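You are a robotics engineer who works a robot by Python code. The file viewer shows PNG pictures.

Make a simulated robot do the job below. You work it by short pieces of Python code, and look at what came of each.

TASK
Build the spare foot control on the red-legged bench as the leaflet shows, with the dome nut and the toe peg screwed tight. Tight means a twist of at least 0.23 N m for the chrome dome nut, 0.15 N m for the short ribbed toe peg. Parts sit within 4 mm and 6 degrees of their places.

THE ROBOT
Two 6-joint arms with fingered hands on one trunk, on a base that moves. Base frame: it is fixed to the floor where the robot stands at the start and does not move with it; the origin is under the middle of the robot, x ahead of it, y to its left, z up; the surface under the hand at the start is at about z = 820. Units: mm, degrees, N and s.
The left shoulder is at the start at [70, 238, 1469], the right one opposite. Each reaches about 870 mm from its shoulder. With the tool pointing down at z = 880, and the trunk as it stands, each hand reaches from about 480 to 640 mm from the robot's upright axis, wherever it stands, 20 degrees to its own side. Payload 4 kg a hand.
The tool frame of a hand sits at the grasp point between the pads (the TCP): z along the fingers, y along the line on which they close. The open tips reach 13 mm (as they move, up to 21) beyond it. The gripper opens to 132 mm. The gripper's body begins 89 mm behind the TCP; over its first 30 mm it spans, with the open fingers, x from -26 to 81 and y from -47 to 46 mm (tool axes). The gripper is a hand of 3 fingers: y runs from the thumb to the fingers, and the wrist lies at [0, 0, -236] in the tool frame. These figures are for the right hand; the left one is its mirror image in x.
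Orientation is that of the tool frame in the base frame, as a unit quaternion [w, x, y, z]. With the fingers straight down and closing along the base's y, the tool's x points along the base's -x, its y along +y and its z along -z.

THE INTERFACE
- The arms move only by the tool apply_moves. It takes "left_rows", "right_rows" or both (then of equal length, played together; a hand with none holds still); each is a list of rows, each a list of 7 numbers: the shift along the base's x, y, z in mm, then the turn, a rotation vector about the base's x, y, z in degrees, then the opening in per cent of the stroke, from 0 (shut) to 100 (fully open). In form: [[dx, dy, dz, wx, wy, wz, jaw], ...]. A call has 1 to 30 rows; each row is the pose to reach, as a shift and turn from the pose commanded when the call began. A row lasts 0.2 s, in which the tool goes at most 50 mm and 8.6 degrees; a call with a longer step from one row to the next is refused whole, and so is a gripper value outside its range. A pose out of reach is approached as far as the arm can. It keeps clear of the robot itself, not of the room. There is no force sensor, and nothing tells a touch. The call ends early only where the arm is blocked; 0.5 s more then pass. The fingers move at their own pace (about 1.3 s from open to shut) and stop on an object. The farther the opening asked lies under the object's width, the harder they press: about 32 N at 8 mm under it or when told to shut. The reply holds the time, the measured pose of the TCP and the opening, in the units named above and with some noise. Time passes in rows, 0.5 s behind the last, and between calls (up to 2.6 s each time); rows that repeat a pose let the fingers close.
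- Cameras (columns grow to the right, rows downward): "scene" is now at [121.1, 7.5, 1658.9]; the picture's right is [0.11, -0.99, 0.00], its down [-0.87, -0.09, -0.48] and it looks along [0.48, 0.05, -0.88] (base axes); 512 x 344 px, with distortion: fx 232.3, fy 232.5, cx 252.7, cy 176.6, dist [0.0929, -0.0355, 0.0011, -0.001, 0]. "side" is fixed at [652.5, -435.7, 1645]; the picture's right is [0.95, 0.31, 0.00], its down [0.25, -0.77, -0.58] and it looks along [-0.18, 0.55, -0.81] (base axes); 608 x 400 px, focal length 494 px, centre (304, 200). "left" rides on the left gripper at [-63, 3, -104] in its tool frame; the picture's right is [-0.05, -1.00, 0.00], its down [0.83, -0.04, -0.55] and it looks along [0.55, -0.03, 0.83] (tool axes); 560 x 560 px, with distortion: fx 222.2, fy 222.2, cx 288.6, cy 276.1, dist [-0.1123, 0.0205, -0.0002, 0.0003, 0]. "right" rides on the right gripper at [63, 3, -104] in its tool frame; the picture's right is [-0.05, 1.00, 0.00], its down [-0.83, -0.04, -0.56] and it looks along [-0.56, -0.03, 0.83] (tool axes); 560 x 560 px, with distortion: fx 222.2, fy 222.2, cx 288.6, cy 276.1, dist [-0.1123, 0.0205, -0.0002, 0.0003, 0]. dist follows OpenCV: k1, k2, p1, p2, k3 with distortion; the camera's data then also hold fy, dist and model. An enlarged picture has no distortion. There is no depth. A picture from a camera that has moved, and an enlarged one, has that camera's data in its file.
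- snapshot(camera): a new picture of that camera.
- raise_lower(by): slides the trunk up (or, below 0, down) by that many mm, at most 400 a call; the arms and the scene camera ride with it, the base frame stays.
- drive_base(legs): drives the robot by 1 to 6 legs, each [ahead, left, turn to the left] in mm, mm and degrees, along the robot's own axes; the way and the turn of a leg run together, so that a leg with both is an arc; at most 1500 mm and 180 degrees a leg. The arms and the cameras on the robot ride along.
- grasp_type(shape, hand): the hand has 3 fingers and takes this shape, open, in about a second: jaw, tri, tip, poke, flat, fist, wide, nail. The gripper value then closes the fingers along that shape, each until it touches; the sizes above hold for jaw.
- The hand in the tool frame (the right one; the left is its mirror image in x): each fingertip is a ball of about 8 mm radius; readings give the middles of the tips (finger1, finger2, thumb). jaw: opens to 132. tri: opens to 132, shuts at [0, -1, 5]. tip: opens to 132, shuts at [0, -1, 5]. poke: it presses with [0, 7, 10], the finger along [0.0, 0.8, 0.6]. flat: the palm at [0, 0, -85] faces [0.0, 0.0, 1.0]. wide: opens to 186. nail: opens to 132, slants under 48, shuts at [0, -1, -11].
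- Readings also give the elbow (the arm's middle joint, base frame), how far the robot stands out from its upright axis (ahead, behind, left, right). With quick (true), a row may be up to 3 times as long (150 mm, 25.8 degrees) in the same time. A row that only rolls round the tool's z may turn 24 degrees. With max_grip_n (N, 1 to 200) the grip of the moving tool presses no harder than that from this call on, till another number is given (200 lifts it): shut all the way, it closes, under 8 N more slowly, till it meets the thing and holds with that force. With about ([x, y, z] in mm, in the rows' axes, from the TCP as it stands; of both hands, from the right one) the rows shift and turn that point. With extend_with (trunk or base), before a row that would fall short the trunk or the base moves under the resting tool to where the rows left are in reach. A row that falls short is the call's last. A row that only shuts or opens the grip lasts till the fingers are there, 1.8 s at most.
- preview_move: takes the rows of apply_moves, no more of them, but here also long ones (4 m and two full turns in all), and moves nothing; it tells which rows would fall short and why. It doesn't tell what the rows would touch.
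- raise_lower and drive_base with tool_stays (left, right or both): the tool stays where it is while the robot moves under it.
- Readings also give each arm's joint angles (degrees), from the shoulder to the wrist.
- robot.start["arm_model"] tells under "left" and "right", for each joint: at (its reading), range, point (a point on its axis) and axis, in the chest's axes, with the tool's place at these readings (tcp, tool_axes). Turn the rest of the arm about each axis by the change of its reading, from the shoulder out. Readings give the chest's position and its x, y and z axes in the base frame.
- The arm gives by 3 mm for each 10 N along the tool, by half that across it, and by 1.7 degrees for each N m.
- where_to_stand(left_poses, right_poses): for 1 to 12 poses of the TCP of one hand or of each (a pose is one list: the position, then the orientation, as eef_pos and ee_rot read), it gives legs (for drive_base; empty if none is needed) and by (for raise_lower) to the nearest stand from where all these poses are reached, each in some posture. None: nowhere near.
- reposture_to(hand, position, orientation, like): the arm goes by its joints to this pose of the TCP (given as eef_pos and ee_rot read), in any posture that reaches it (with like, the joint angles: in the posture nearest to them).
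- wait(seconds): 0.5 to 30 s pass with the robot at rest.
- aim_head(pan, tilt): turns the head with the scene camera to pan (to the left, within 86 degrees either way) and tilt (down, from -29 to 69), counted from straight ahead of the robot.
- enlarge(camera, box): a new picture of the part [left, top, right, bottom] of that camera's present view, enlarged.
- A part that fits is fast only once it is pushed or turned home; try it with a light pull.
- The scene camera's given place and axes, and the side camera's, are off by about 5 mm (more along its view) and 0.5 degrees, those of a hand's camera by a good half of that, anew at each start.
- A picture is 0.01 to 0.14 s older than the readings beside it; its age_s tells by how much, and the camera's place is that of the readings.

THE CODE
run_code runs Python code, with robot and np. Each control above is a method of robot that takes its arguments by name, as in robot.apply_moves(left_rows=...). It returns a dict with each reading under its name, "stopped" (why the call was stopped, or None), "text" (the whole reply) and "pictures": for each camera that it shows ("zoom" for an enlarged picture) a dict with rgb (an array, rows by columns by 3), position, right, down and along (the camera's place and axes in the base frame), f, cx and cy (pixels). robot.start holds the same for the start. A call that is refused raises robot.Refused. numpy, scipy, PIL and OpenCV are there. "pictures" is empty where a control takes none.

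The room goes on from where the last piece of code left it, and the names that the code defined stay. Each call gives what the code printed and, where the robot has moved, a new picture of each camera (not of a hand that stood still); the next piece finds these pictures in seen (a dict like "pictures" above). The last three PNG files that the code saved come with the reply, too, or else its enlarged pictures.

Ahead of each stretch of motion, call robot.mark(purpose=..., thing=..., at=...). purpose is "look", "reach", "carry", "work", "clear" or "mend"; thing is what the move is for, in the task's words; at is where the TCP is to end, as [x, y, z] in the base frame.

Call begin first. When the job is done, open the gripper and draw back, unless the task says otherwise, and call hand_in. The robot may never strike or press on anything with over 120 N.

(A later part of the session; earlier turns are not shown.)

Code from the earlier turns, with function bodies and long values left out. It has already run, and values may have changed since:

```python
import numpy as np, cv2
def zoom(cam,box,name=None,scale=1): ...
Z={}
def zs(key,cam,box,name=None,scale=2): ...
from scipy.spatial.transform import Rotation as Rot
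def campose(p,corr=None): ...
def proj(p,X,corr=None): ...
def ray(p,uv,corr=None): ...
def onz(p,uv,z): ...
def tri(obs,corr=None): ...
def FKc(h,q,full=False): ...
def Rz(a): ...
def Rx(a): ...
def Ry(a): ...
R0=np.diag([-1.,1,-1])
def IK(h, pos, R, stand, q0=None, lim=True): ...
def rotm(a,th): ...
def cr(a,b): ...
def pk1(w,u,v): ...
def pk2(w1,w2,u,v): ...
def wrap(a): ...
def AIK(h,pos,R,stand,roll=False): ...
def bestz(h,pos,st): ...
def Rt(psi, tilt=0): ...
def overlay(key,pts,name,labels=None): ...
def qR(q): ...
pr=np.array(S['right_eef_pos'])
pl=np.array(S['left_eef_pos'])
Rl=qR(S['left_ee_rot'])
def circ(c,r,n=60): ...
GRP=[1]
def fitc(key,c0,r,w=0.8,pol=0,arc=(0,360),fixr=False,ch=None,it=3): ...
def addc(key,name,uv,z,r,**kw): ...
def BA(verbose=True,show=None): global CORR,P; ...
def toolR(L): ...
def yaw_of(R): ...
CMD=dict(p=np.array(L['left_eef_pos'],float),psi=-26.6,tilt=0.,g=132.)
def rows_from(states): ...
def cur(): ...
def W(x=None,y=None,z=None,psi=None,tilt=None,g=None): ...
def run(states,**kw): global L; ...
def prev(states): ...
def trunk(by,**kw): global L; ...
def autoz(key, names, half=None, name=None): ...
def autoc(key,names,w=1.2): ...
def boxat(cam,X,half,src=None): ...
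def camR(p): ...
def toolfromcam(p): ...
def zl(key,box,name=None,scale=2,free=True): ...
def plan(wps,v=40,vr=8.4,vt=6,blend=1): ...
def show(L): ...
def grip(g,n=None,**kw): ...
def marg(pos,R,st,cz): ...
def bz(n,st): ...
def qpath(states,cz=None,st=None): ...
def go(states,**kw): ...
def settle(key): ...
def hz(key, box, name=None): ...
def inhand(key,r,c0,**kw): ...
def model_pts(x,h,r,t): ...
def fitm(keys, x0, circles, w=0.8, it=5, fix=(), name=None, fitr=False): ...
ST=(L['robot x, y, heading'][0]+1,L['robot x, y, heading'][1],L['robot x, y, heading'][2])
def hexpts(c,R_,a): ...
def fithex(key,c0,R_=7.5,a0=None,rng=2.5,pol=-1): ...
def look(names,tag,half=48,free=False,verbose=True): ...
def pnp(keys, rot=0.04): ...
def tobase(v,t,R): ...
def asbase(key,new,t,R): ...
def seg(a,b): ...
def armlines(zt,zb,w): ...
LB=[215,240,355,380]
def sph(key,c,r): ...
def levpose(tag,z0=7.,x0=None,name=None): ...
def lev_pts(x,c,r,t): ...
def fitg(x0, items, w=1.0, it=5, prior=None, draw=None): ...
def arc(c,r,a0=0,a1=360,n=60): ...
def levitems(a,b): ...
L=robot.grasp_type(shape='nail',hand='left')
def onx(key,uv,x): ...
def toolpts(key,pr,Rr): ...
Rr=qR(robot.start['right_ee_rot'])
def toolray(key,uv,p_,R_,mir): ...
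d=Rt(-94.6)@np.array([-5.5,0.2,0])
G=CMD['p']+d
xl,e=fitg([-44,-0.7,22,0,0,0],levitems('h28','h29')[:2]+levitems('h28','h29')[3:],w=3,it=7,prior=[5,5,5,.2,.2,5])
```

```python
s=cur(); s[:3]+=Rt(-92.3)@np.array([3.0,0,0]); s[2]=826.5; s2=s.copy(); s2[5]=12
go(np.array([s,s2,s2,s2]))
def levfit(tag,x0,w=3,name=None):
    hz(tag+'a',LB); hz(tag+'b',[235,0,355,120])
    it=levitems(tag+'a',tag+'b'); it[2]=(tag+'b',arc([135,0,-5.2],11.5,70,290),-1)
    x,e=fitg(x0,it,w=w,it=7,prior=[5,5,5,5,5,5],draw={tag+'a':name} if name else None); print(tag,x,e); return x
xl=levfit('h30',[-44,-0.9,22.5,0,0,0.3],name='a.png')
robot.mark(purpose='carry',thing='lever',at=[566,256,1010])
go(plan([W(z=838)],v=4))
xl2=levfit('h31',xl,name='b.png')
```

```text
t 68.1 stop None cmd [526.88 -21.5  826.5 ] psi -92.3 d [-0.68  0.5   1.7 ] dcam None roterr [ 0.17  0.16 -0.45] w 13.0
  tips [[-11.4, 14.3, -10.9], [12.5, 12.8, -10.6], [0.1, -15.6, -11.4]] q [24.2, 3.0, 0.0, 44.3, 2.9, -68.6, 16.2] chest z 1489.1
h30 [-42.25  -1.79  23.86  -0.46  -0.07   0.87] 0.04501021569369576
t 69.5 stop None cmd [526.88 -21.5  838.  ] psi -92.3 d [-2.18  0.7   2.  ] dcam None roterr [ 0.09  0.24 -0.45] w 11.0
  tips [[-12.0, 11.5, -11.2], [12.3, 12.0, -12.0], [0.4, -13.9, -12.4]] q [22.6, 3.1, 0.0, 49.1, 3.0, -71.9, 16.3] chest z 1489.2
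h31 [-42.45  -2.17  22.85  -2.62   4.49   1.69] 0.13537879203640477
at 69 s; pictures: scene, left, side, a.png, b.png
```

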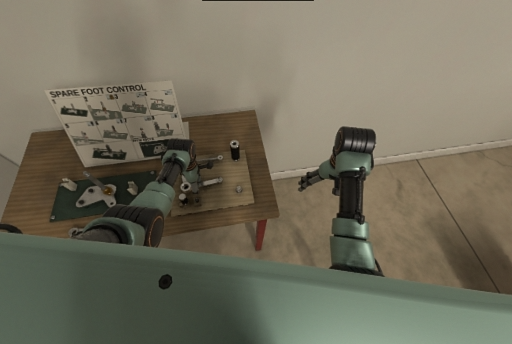

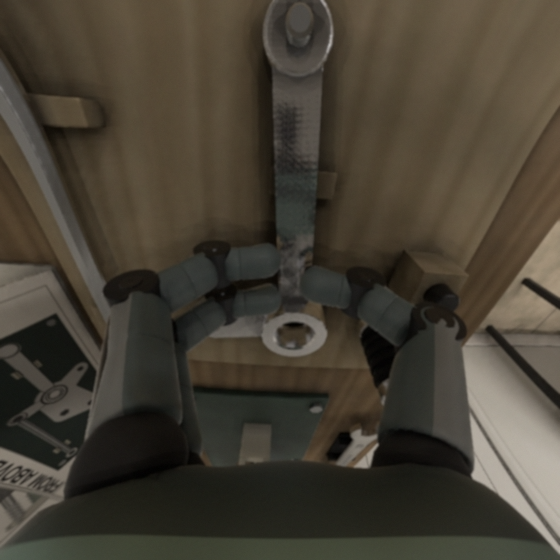

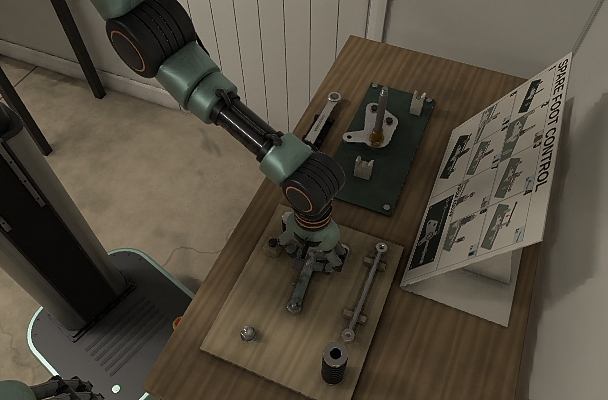

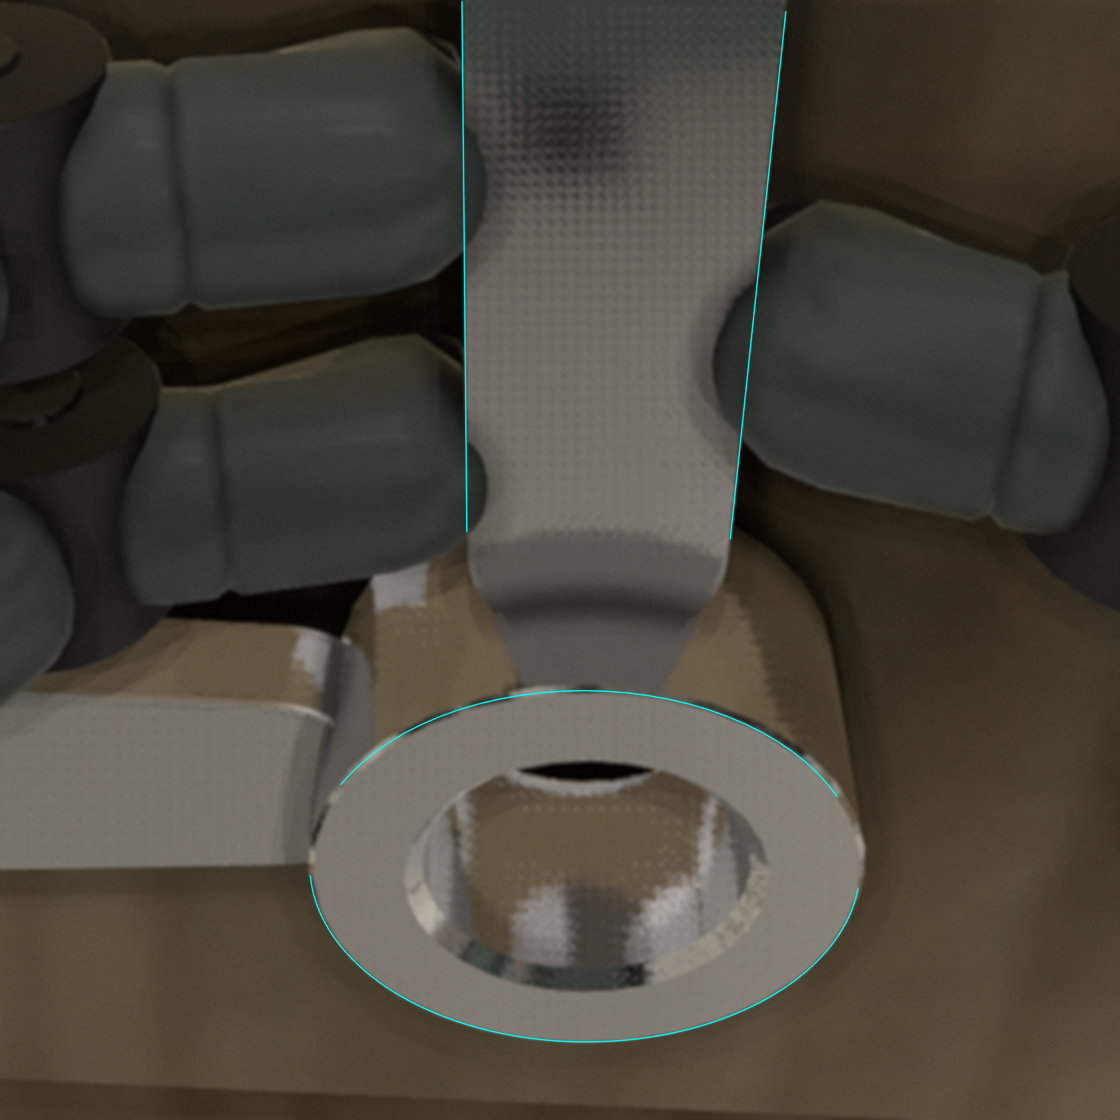

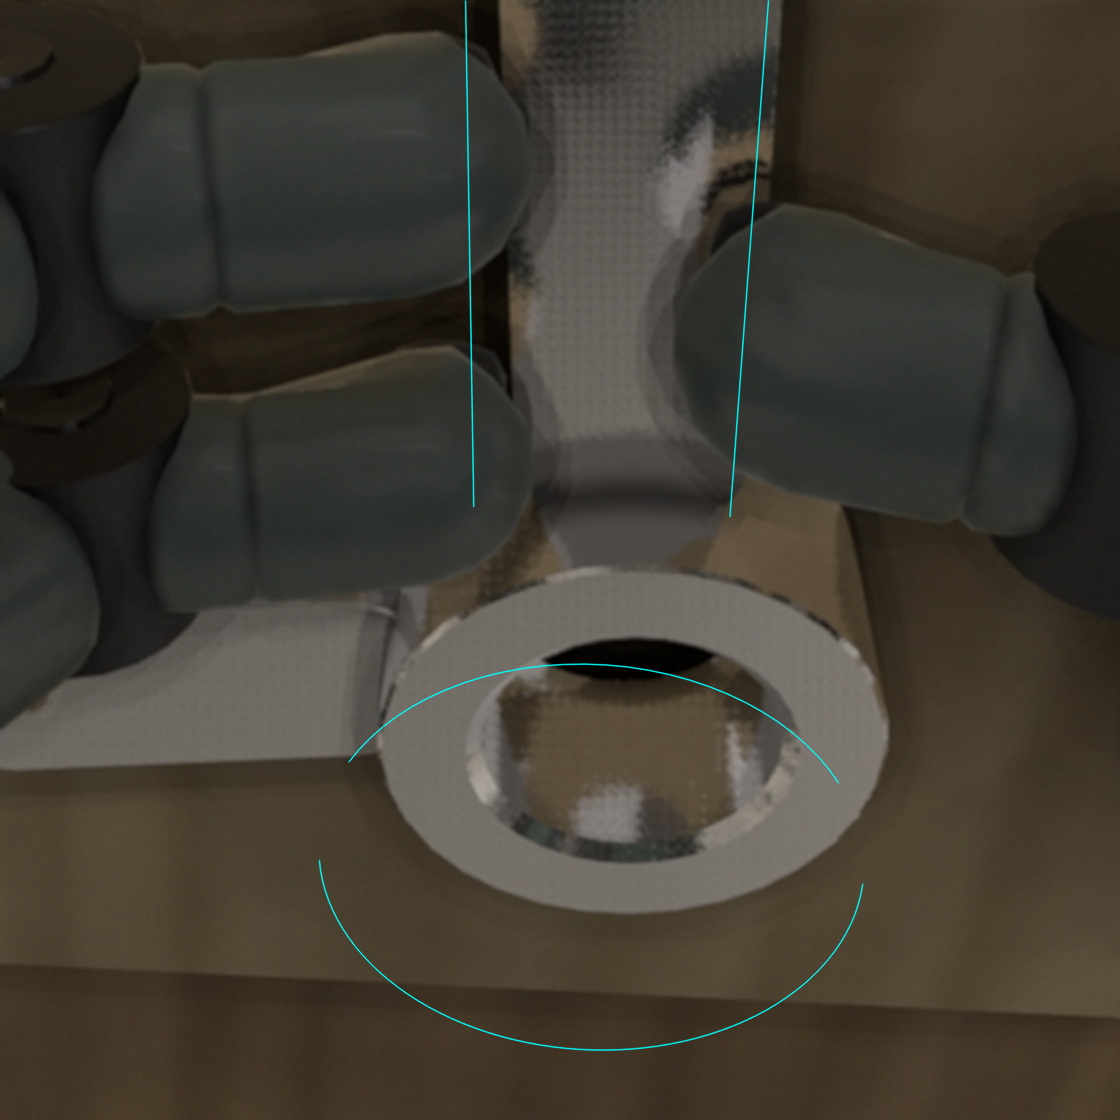

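```python
it=levitems('h31a','h31b'); it[2]=('h31b',arc([135,0,-5.2],11.5,70,290),-1)
xl2,e=fitg([-42.5,-5,13,0,0,2],it,w=3,it=8,prior=[5,5,5,3,3,5],draw={'h31a':'a.png','h31b':'b.png'}); print(xl2,e)
```

```text
[-42.88  -5.45  11.54  -0.56  -0.08   2.85] 0.04736985200891873
at 69 s; pictures: a.png, b.png
```

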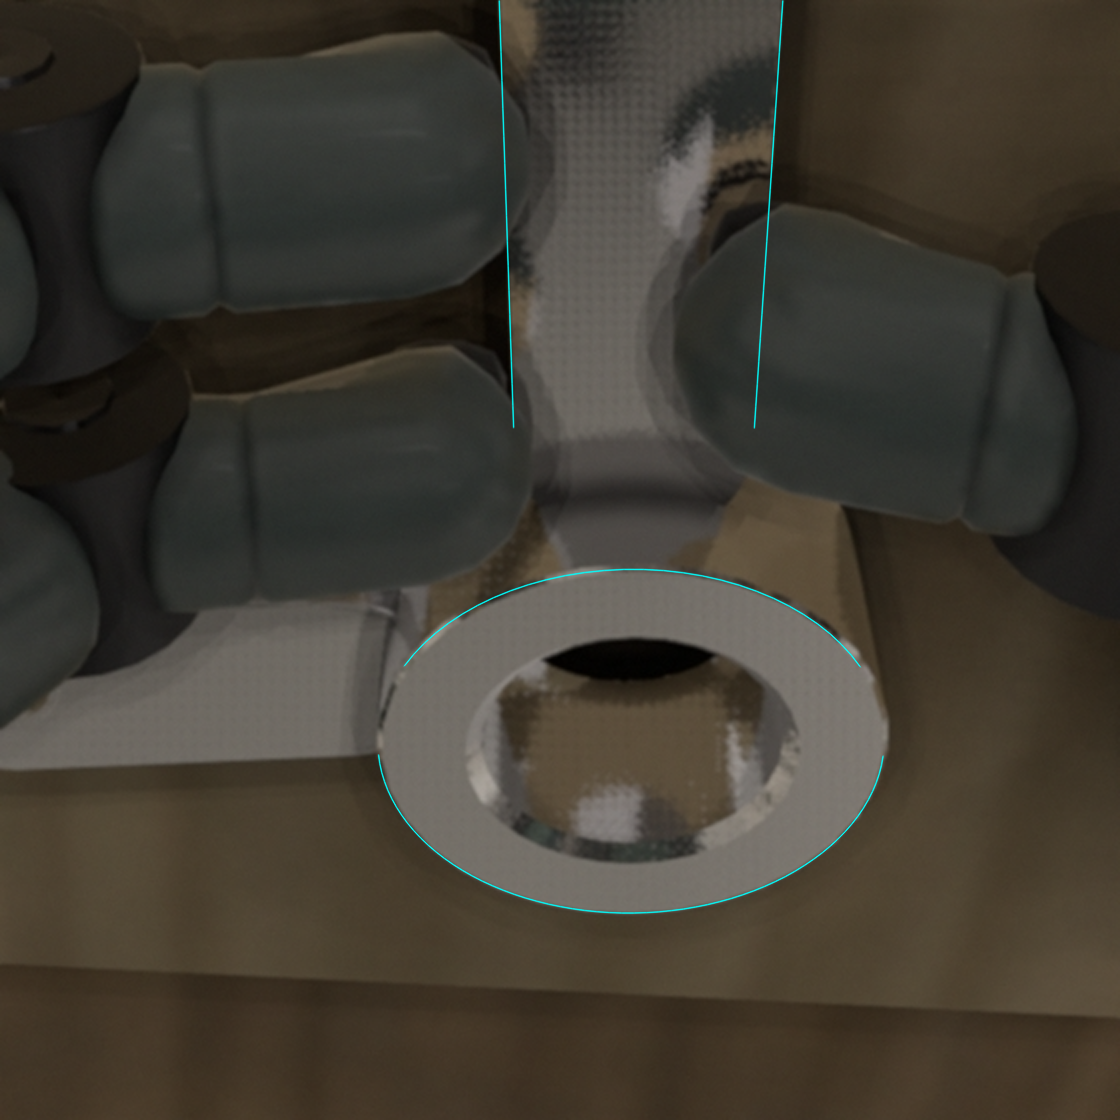

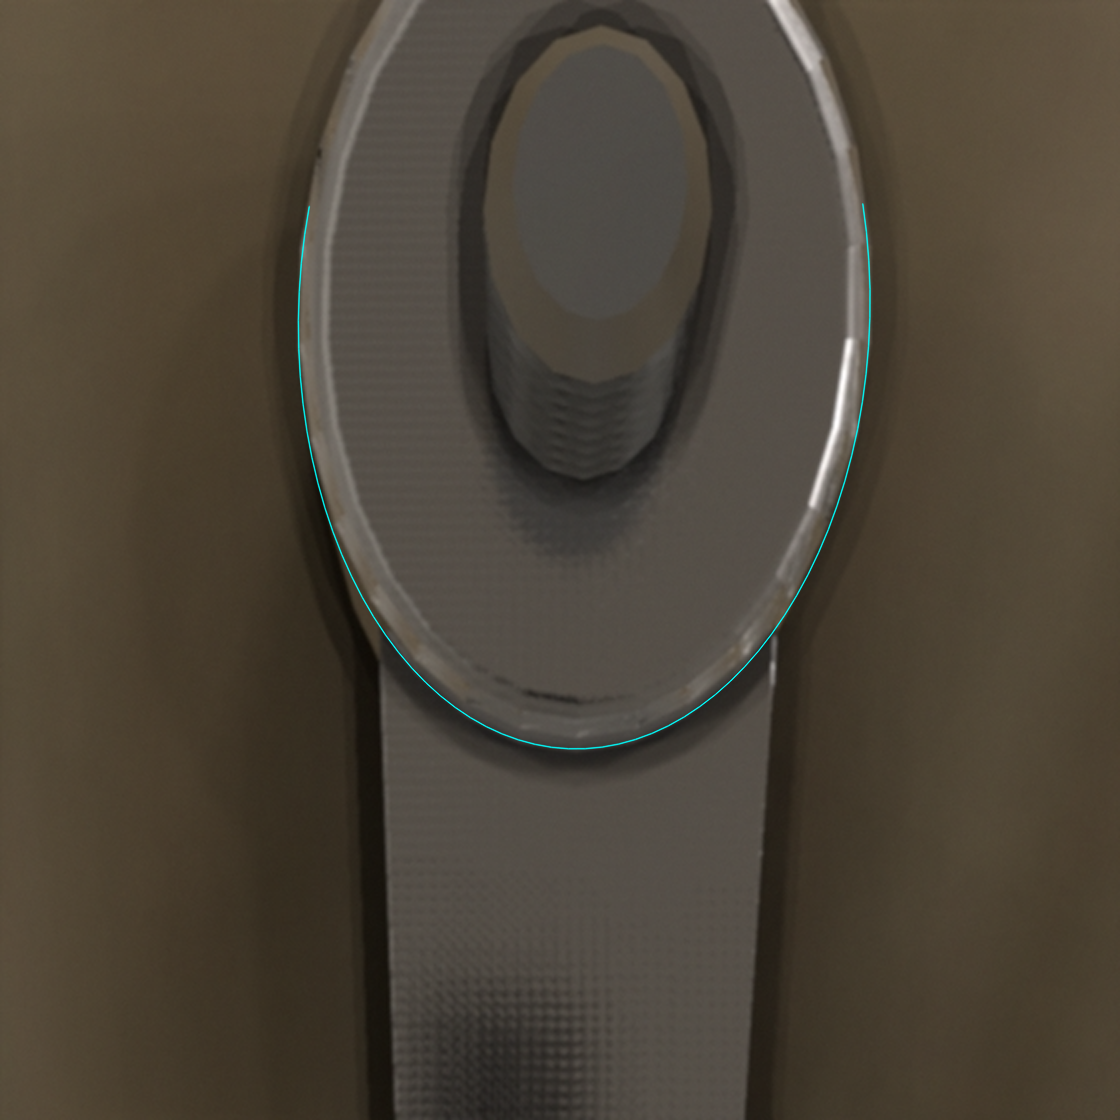

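```python
CMD['roll']=0.
def Rt(psi,tilt=0,roll=0): return Rz(psi)@Ry(tilt)@Rx(roll)@R0
def cur(): return np.r_[CMD['p'],CMD['psi'],CMD['tilt'],CMD['g'],CMD['roll']]
def Rs(s): return Rt(s[3],s[4],s[6])
def W(x=None,y=None,z=None,psi=None,tilt=None,g=None,roll=None): return [x,y,z,psi,tilt,g,roll]
def rows_from(states):
    R0_=Rs(cur()); rows=[]
    for s in states:
        rv=Rot.from_matrix(Rs(s)@R0_.T).as_rotvec(degrees=True)
        rows.append([*map(float,np.round(np.array(s[:3])-CMD['p'],3)),*map(float,np.round(rv,4)),float(np.clip(s[5]/1.32,0,100))])
    return rows
def plan(wps,v=40,vr=8.4,vt=6,blend=1):
    pts=[cur()]
    for w in wps: pts.append(np.array([pts[-1][i] if a is None else a for i,a in enumerate(w)],float))
    pts=np.array(pts); d=np.diff(pts,axis=0); vs=np.broadcast_to(np.array(v,float),(len(d),))
    T=np.maximum.reduce([np.linalg.norm(d[:,:3],axis=1)/vs,np.sqrt((d[:,3]/vr)**2+(d[:,4]/vt)**2+(d[:,6]/vt)**2),np.full(len(d),1e-3)])
    tt=np.r_[0,np.cumsum(T)]; tot=tt[-1]
    n=int(np.ceil(tot+blend)); ts=np.arange(1,n+1)*(tot+blend)/n
    out=[]
    for t in ts:
        ss=np.clip(t-np.linspace(0,blend,11),0,tot)
        out.append([np.interp(ss,tt,pts[:,i]).mean() for i in range(7)])
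    out[-1]=list(pts[-1]); return np.array(out)
def run(states,**kw):
    global L
    for i in range(0,len(states),30):
        st=states[i:i+30]
        L=robot.apply_moves(left_rows=rows_from(st),**kw)
        s=st[-1]; CMD.update(p=np.array(s[:3],float),psi=s[3],tilt=s[4],g=s[5],roll=s[6]); GRP[0]+=1
        if L['stopped'] or 'out of reach' in L['text']: print('STOPPED',L['text'][:900]); break
    show(L); return L
def show(L):
    R=toolR(L); d=np.array(L['left_eef_pos'])-CMD['p']
    e=Rot.from_matrix(R@Rs(cur()).T).as_rotvec(degrees=True)
    print('t',L.get('t'),'stop',L['stopped'],'cmd',CMD['p'],'psi %.1f'%CMD['psi'],'d',d,'roterr',e,'w',L['left_grip_width'])
    print('  tips',L['left_fingertips'],'q',L['left_joint angles'],'chest z',L['chest position'][2])
def qpath(states,cz=None,st=None):
    cz=cz or L['chest position'][2]; out=[]
    for s in states:
        q,m=AIK('left',s[:3],Rs(s),(*(st or ST),cz),True); out.append(np.r_[q if q is not None else np.full(7,np.nan),m])
    return np.array(out)
robot.mark(purpose='mend',thing='lever',at=[525,-21,827])
G=CMD['p']+Rt(-92.3)@np.array([0,-2.1,0])
s=cur(); s[5]=28
st=plan([W(G[0],G[1],837,-89.5,g=28,roll=2),W(z=826.3)],v=[3,5]); st[:,5]=28
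s2=st[-1].copy(); s2[5]=7
go(np.r_[[s],st,[s2,s2,s2]])
xl=levfit('h32',[-43,-1,23.5,-2,0,0.3],name='a.png')
```

```text
t 72.9 stop None cmd [524.78 -21.42 826.3 ] psi -89.5 d [-2.58  0.62  1.  ] roterr [ 0.4   0.3  -0.17] w 11.6
  tips [[-12.4, 13.3, -11.5], [12.2, 12.7, -11.7], [0.3, -16.3, -12.8]] q [21.5, 2.5, 0.0, 48.4, 1.5, -68.1, 20.0] chest z 1489.1
h32 [-44.06  -1.26  24.45  -2.84  -0.34   0.1 ] 0.04539645901875834
at 73 s; pictures: scene, left, side, a.png
```

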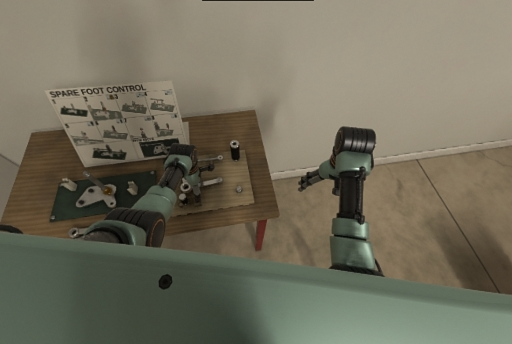

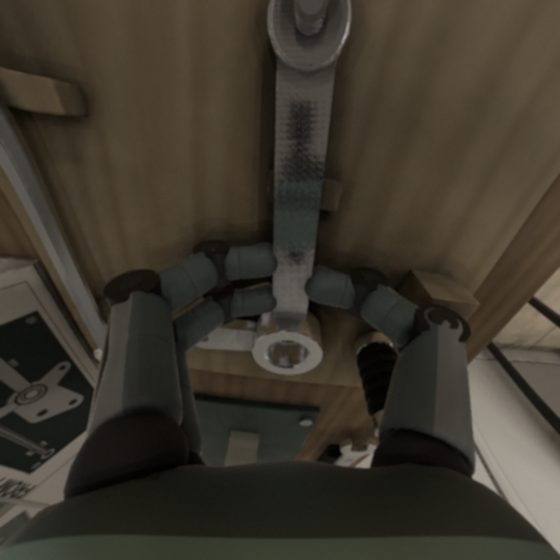

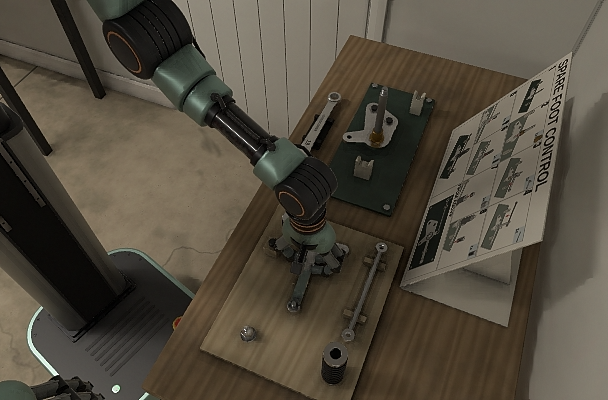

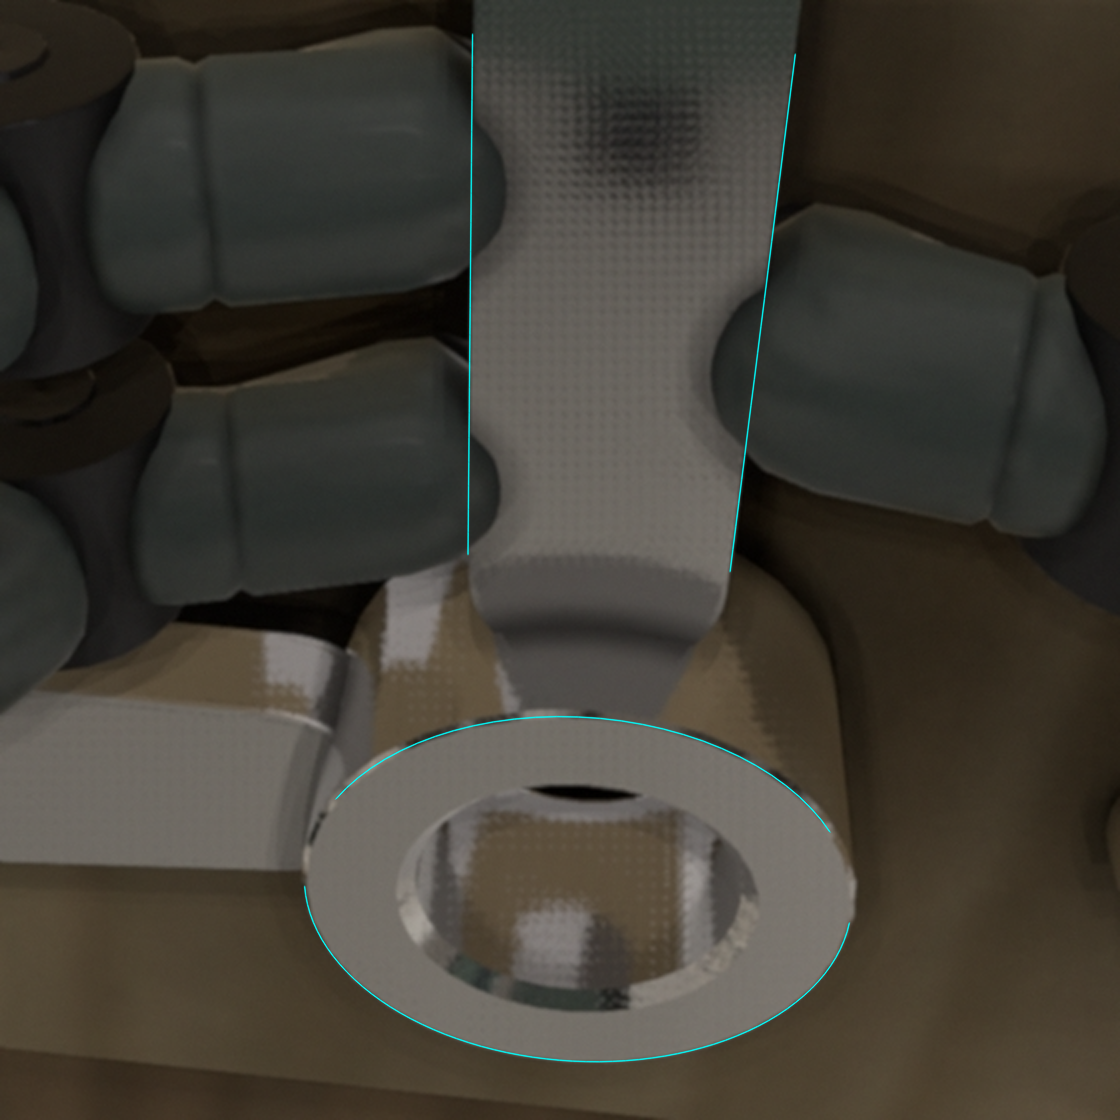

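```python
robot.mark(purpose='carry',thing='lever',at=[566,256,1010])
go(plan([W(z=835.5)],v=3))
xl2=levfit('h33',xl,name='a.png')
```

```text
t 74.2 stop None cmd [524.78 -21.42 835.5 ] psi -89.5 d [-0.98  0.02  0.9 ] roterr [ 0.4   0.3  -0.17] w 11.5
  tips [[-12.4, 13.3, -11.5], [12.2, 12.7, -11.7], [0.3, -16.3, -12.8]] q [20.5, 2.6, 0.0, 51.5, 1.5, -70.4, 20.0] chest z 1489.1
h33 [-43.82  -1.21  25.06  -3.68   0.91   0.11] 0.05459331936997289
at 74 s; pictures: scene, left, side, a.png
```

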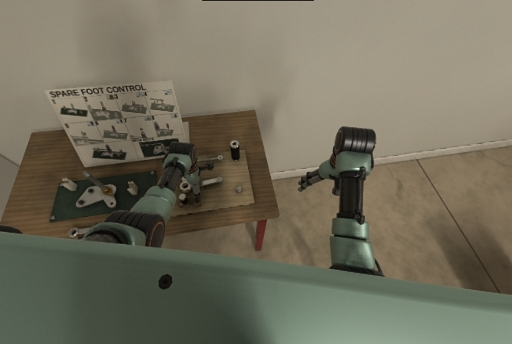

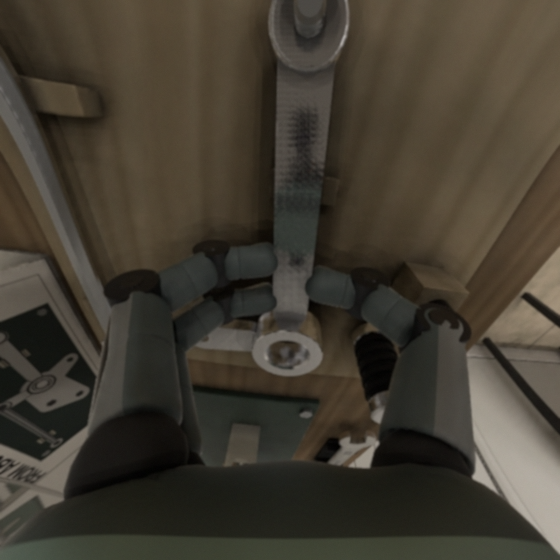

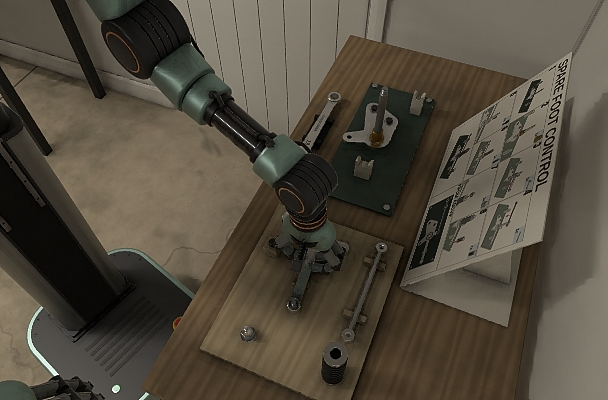

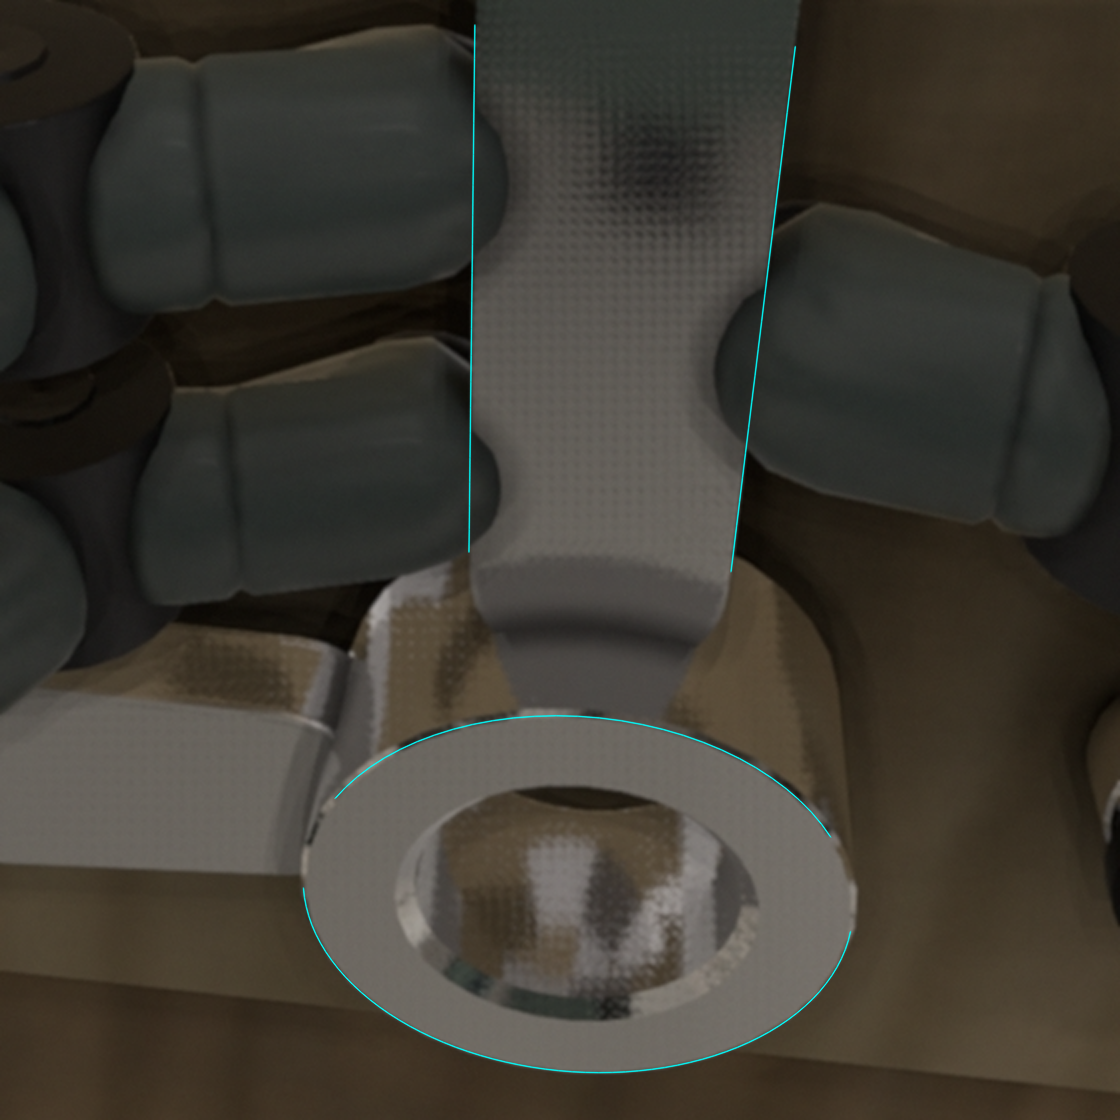

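```python
def hand2base(v,s): return s[:3]+Rs(s)@R0@np.array(v,float)
sT=np.array([0,0,0,-94.4,0,7,3.0]); off=hand2base(xl2[:3],sT); T=P['post']-off; print(off,T)
st=plan([W(z=870),W(535,40,945),W(560,190,1003,-94.4,roll=3.0),W(T[0],T[1],1003)],v=[12,24,28,20])
print(qpath(st)[[0,5,-1]]); go(st)
xl3=levfit('h34',xl2,name='a.png')
```

```text
[ 0.85 43.88 24.96] [568.9  256.26 974.65]
[[ 20.87   2.99   0.    51.2    2.23 -70.39  19.96  25.99]
 [ 15.26   8.13   0.    72.03   7.2  -85.74  19.24  29.26]
 [  8.69  44.78   0.    75.31  43.81 -85.36   6.52  29.64]]
t 78.6 stop None cmd [ 568.9   256.26 1003.  ] psi -94.4 d [0.4  0.34 0.  ] roterr [ 0.28  0.07 -0.05] w 11.4
  tips [[-12.4, 13.3, -11.5], [12.2, 12.7, -11.7], [-0.7, -16.6, -11.8]] q [7.8, 45.4, 0.0, 77.4, 44.1, -85.9, 7.8] chest z 1489.5
h34 [-42.97  -1.39  25.35  -3.04   2.02   0.14] 0.041023758180975006
at 79 s; pictures: scene, left, side, a.png
```

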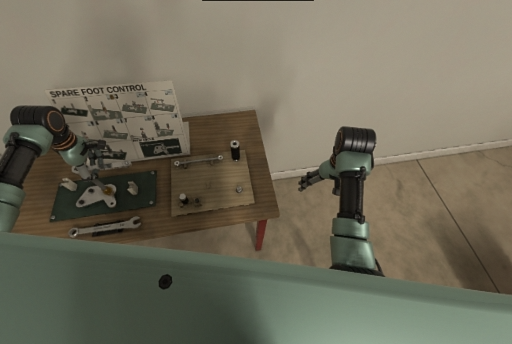

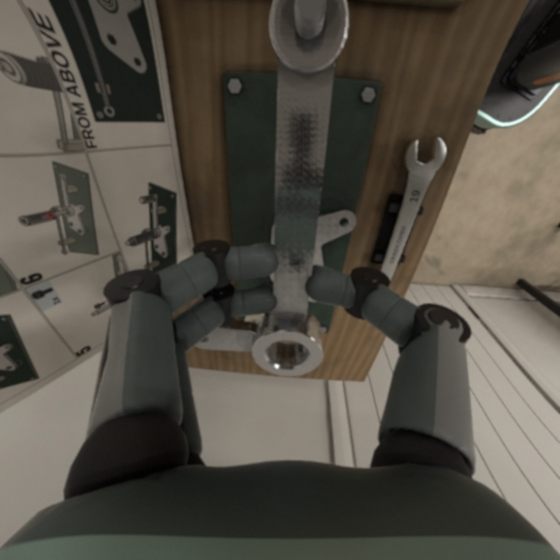

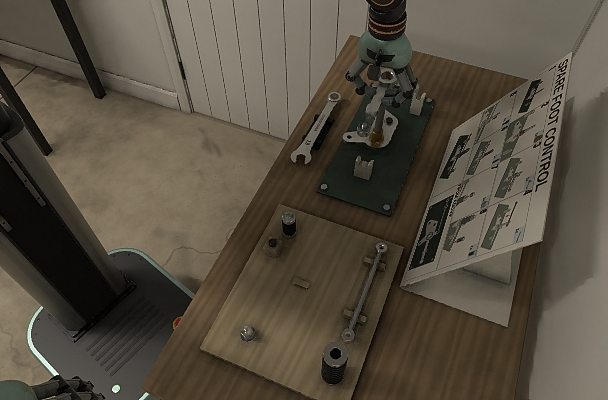

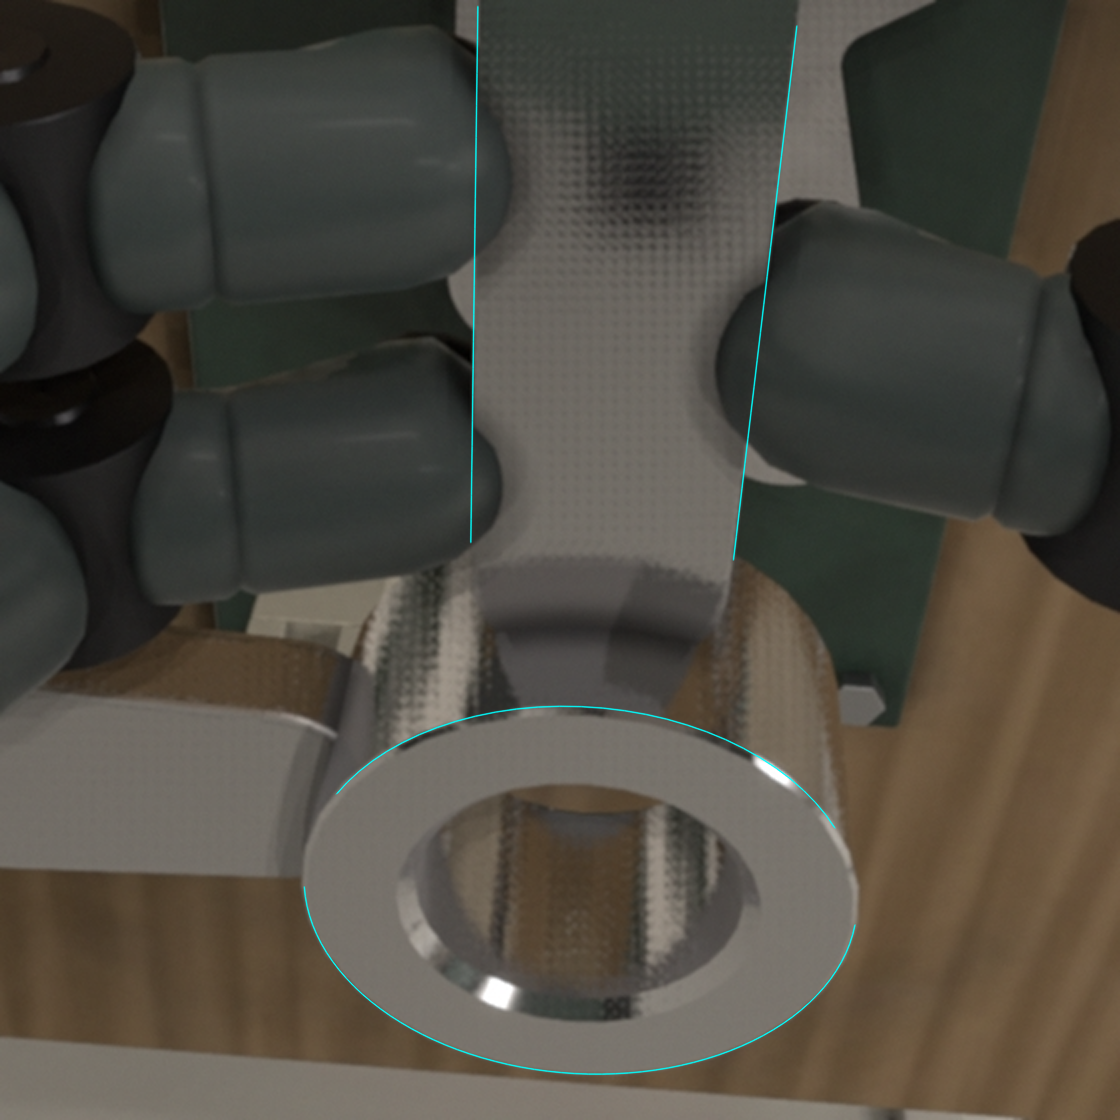

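```python
ks=look(['bNR','bFR','bhole'],'p4'); t=pnp(ks); R=Z[ks[0]]['R']
def levworld(tag,xh,t,R,sidebox,name):
    asbase(tag+'a',tag+'A',t,R); asbase(tag+'b',tag+'B',t,R); zs(tag+'S','side',sidebox)
    Rw=R@R0@Rot.from_rotvec(np.radians(xh[3:])).as_matrix(); x0=np.r_[t+R@R0@xh[:3],Rot.from_matrix(Rw).as_rotvec(degrees=True)]
    it=levitems(tag+'A',tag+'B'); it[2]=(tag+'B',arc([135,0,-5.2],11.5,70,290),-1)
    it+=[(tag+'S',arc([135,0,-5.2],11.5,-100,100),0),(tag+'S',arc([135,0,5.6],3.1),0)]
    x,e=fitg(x0,it,w=1.2,it=6,prior=[5,5,5,5,5,5],draw={tag+'S':name}); Rw=Rot.from_rotvec(np.radians(x[3:])).as_matrix()
    print('hub top',x[:3],'bottom',x[:3]+Rw@[0,0,-19.7],'az %.2f pitch(boss up) %.2f roll(short arm up) %.2f'%(np.degrees(np.arctan2(Rw[1,0],Rw[0,0])),np.degrees(np.arcsin(Rw[2,0])),np.degrees(np.arcsin(Rw[2,1]))),e)
    return x,Rw
xw,Rw=levworld('h34',xl3,t,R,[335,62,425,142],'b.png')
```

```text
bNR [0.19 0.57 0.  ] a -4.8 R 6.97 s 321
bFR [0.06 0.29 0.  ] a -5.0 R 7.03 s 327
bhole [0.14 0.2  0.  ] r 5.38 e 0.03
pnp tcp [ 569.31  256.67 1004.01] minus cmd [0.4  0.41 1.01] rot [-0.    0.01  0.02] res mm [ 0.03 -0.23  0.04  0.1  -0.07  0.03]
hub top [ 569.85  300.47 1029.16] bottom [ 569.95  300.99 1009.47] az -94.24 pitch(boss up) -1.53 roll(short arm up) 0.16 0.09841239666042814
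at 79 s; pictures: c.png, b.png
```

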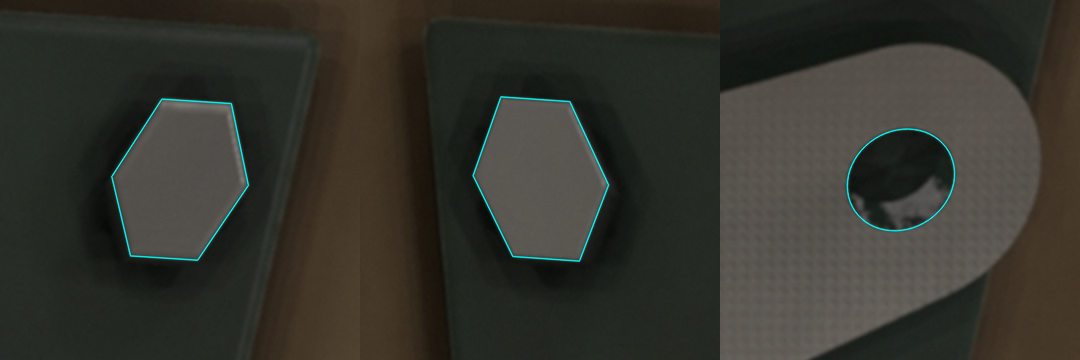

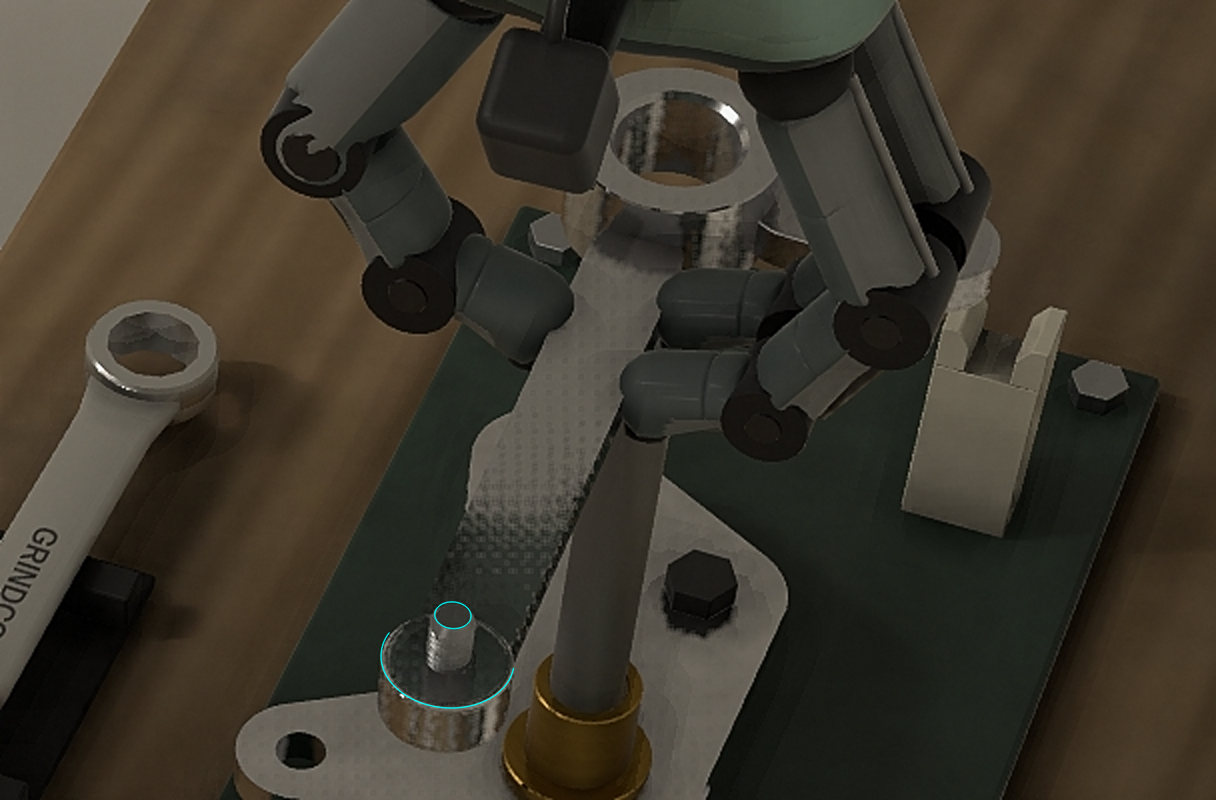

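```python
CMD['p']=t.copy()
def solve_place(xw,Rw,local,target,snew):
    # TCP for the new hand angles such that the part's point 'local' comes to 'target'
    pt=xw[:3]+Rw@np.array(local,float); Rn=Rs(snew)@Rs(cur()).T
    return np.array(target,float)-Rn@(pt-CMD['p'])
sn=cur(); sn[3]-=0.25; sn[4]=-0.8
T=solve_place(xw,Rw,[0,0,-19.7],[569.9,300.2,890],sn); print(T)
st=plan([W(T[0],T[1],998,sn[3],sn[4]),W(z=975),W(z=T[2])],v=[4,10,20])
go(st)
xl4=levfit('h35',xl3,name='a.png')
```

```text
[569.06 255.81 885.16]
t 81.8 stop None cmd [569.06 255.81 885.16] psi -94.7 d [-2.76 -1.51 -0.96] roterr [ 0.37  0.27 -0.07] w 11.3
  tips [[-12.4, 13.3, -11.5], [12.2, 12.7, -11.7], [-0.7, -16.6, -11.8]] q [15.0, 33.8, 0.0, 51.9, 34.9, -70.1, -4.9] chest z 1489.5
h35 [-42.94  -1.41  25.52  -2.98   2.37   0.14] 0.03621662477818263
at 82 s; pictures: scene, left, side, a.png
```

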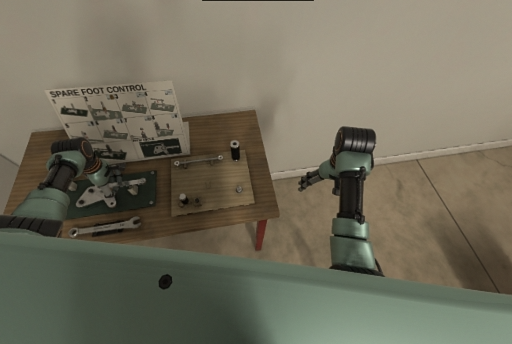

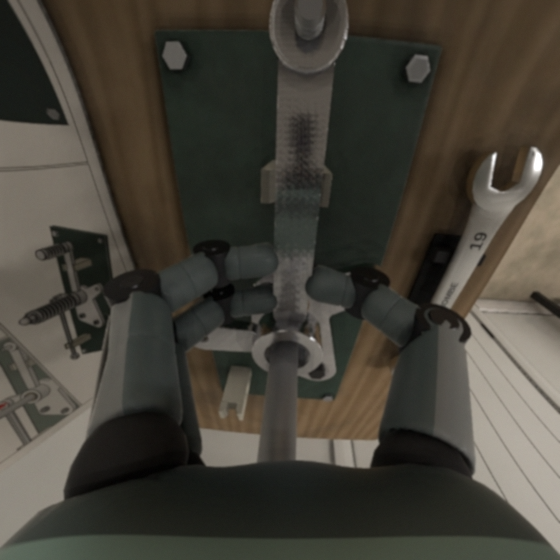

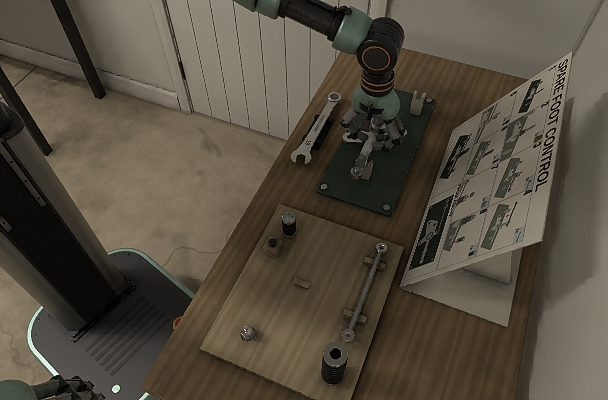

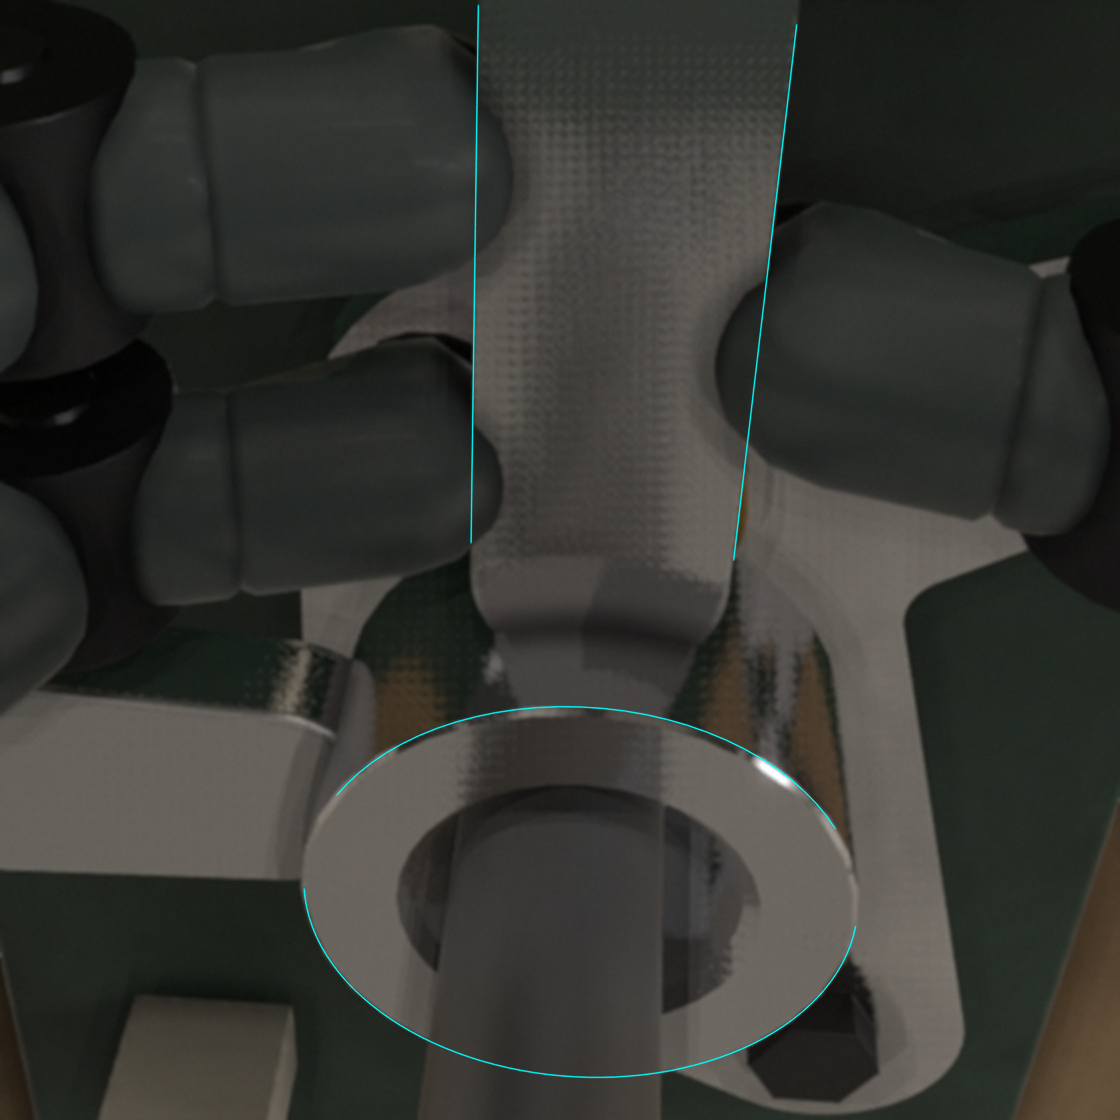

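```python
ks=look(['bNR','bFR','bNL'],'p5'); t=pnp(ks); R=Z[ks[0]]['R']
xw,Rw=levworld('h35',xl4,t,R,[325,125,415,195],'b.png')
overlay('h35A',[circ([569.9,300.2,z],7.8) for z in (900,910,925)]+[xw[:3]+arc([0,0,0],11.6)@Rw.T],'a.png')
```

```text
bNR [-0.82  0.36  0.  ] a -4.9 R 6.90 s 365
bFR [-0.8  0.1  0. ] a -4.9 R 6.99 s 381
bNL [-0.57 -0.72  0.  ] a 55.0 R 7.19 s 168
pnp tcp [567.32 254.63 884.74] minus cmd [-1.74 -1.18 -0.42] rot [0.04 0.01 0.02] res mm [-0.05 -0.22  0.07  0.07 -0.02  0.05]
hub top [568.09 298.25 909.57] bottom [568.27 298.62 889.87] az -94.50 pitch(boss up) -1.14 roll(short arm up) 0.45 0.07233300984315273
at 82 s; pictures: c.png, b.png, a.png
```

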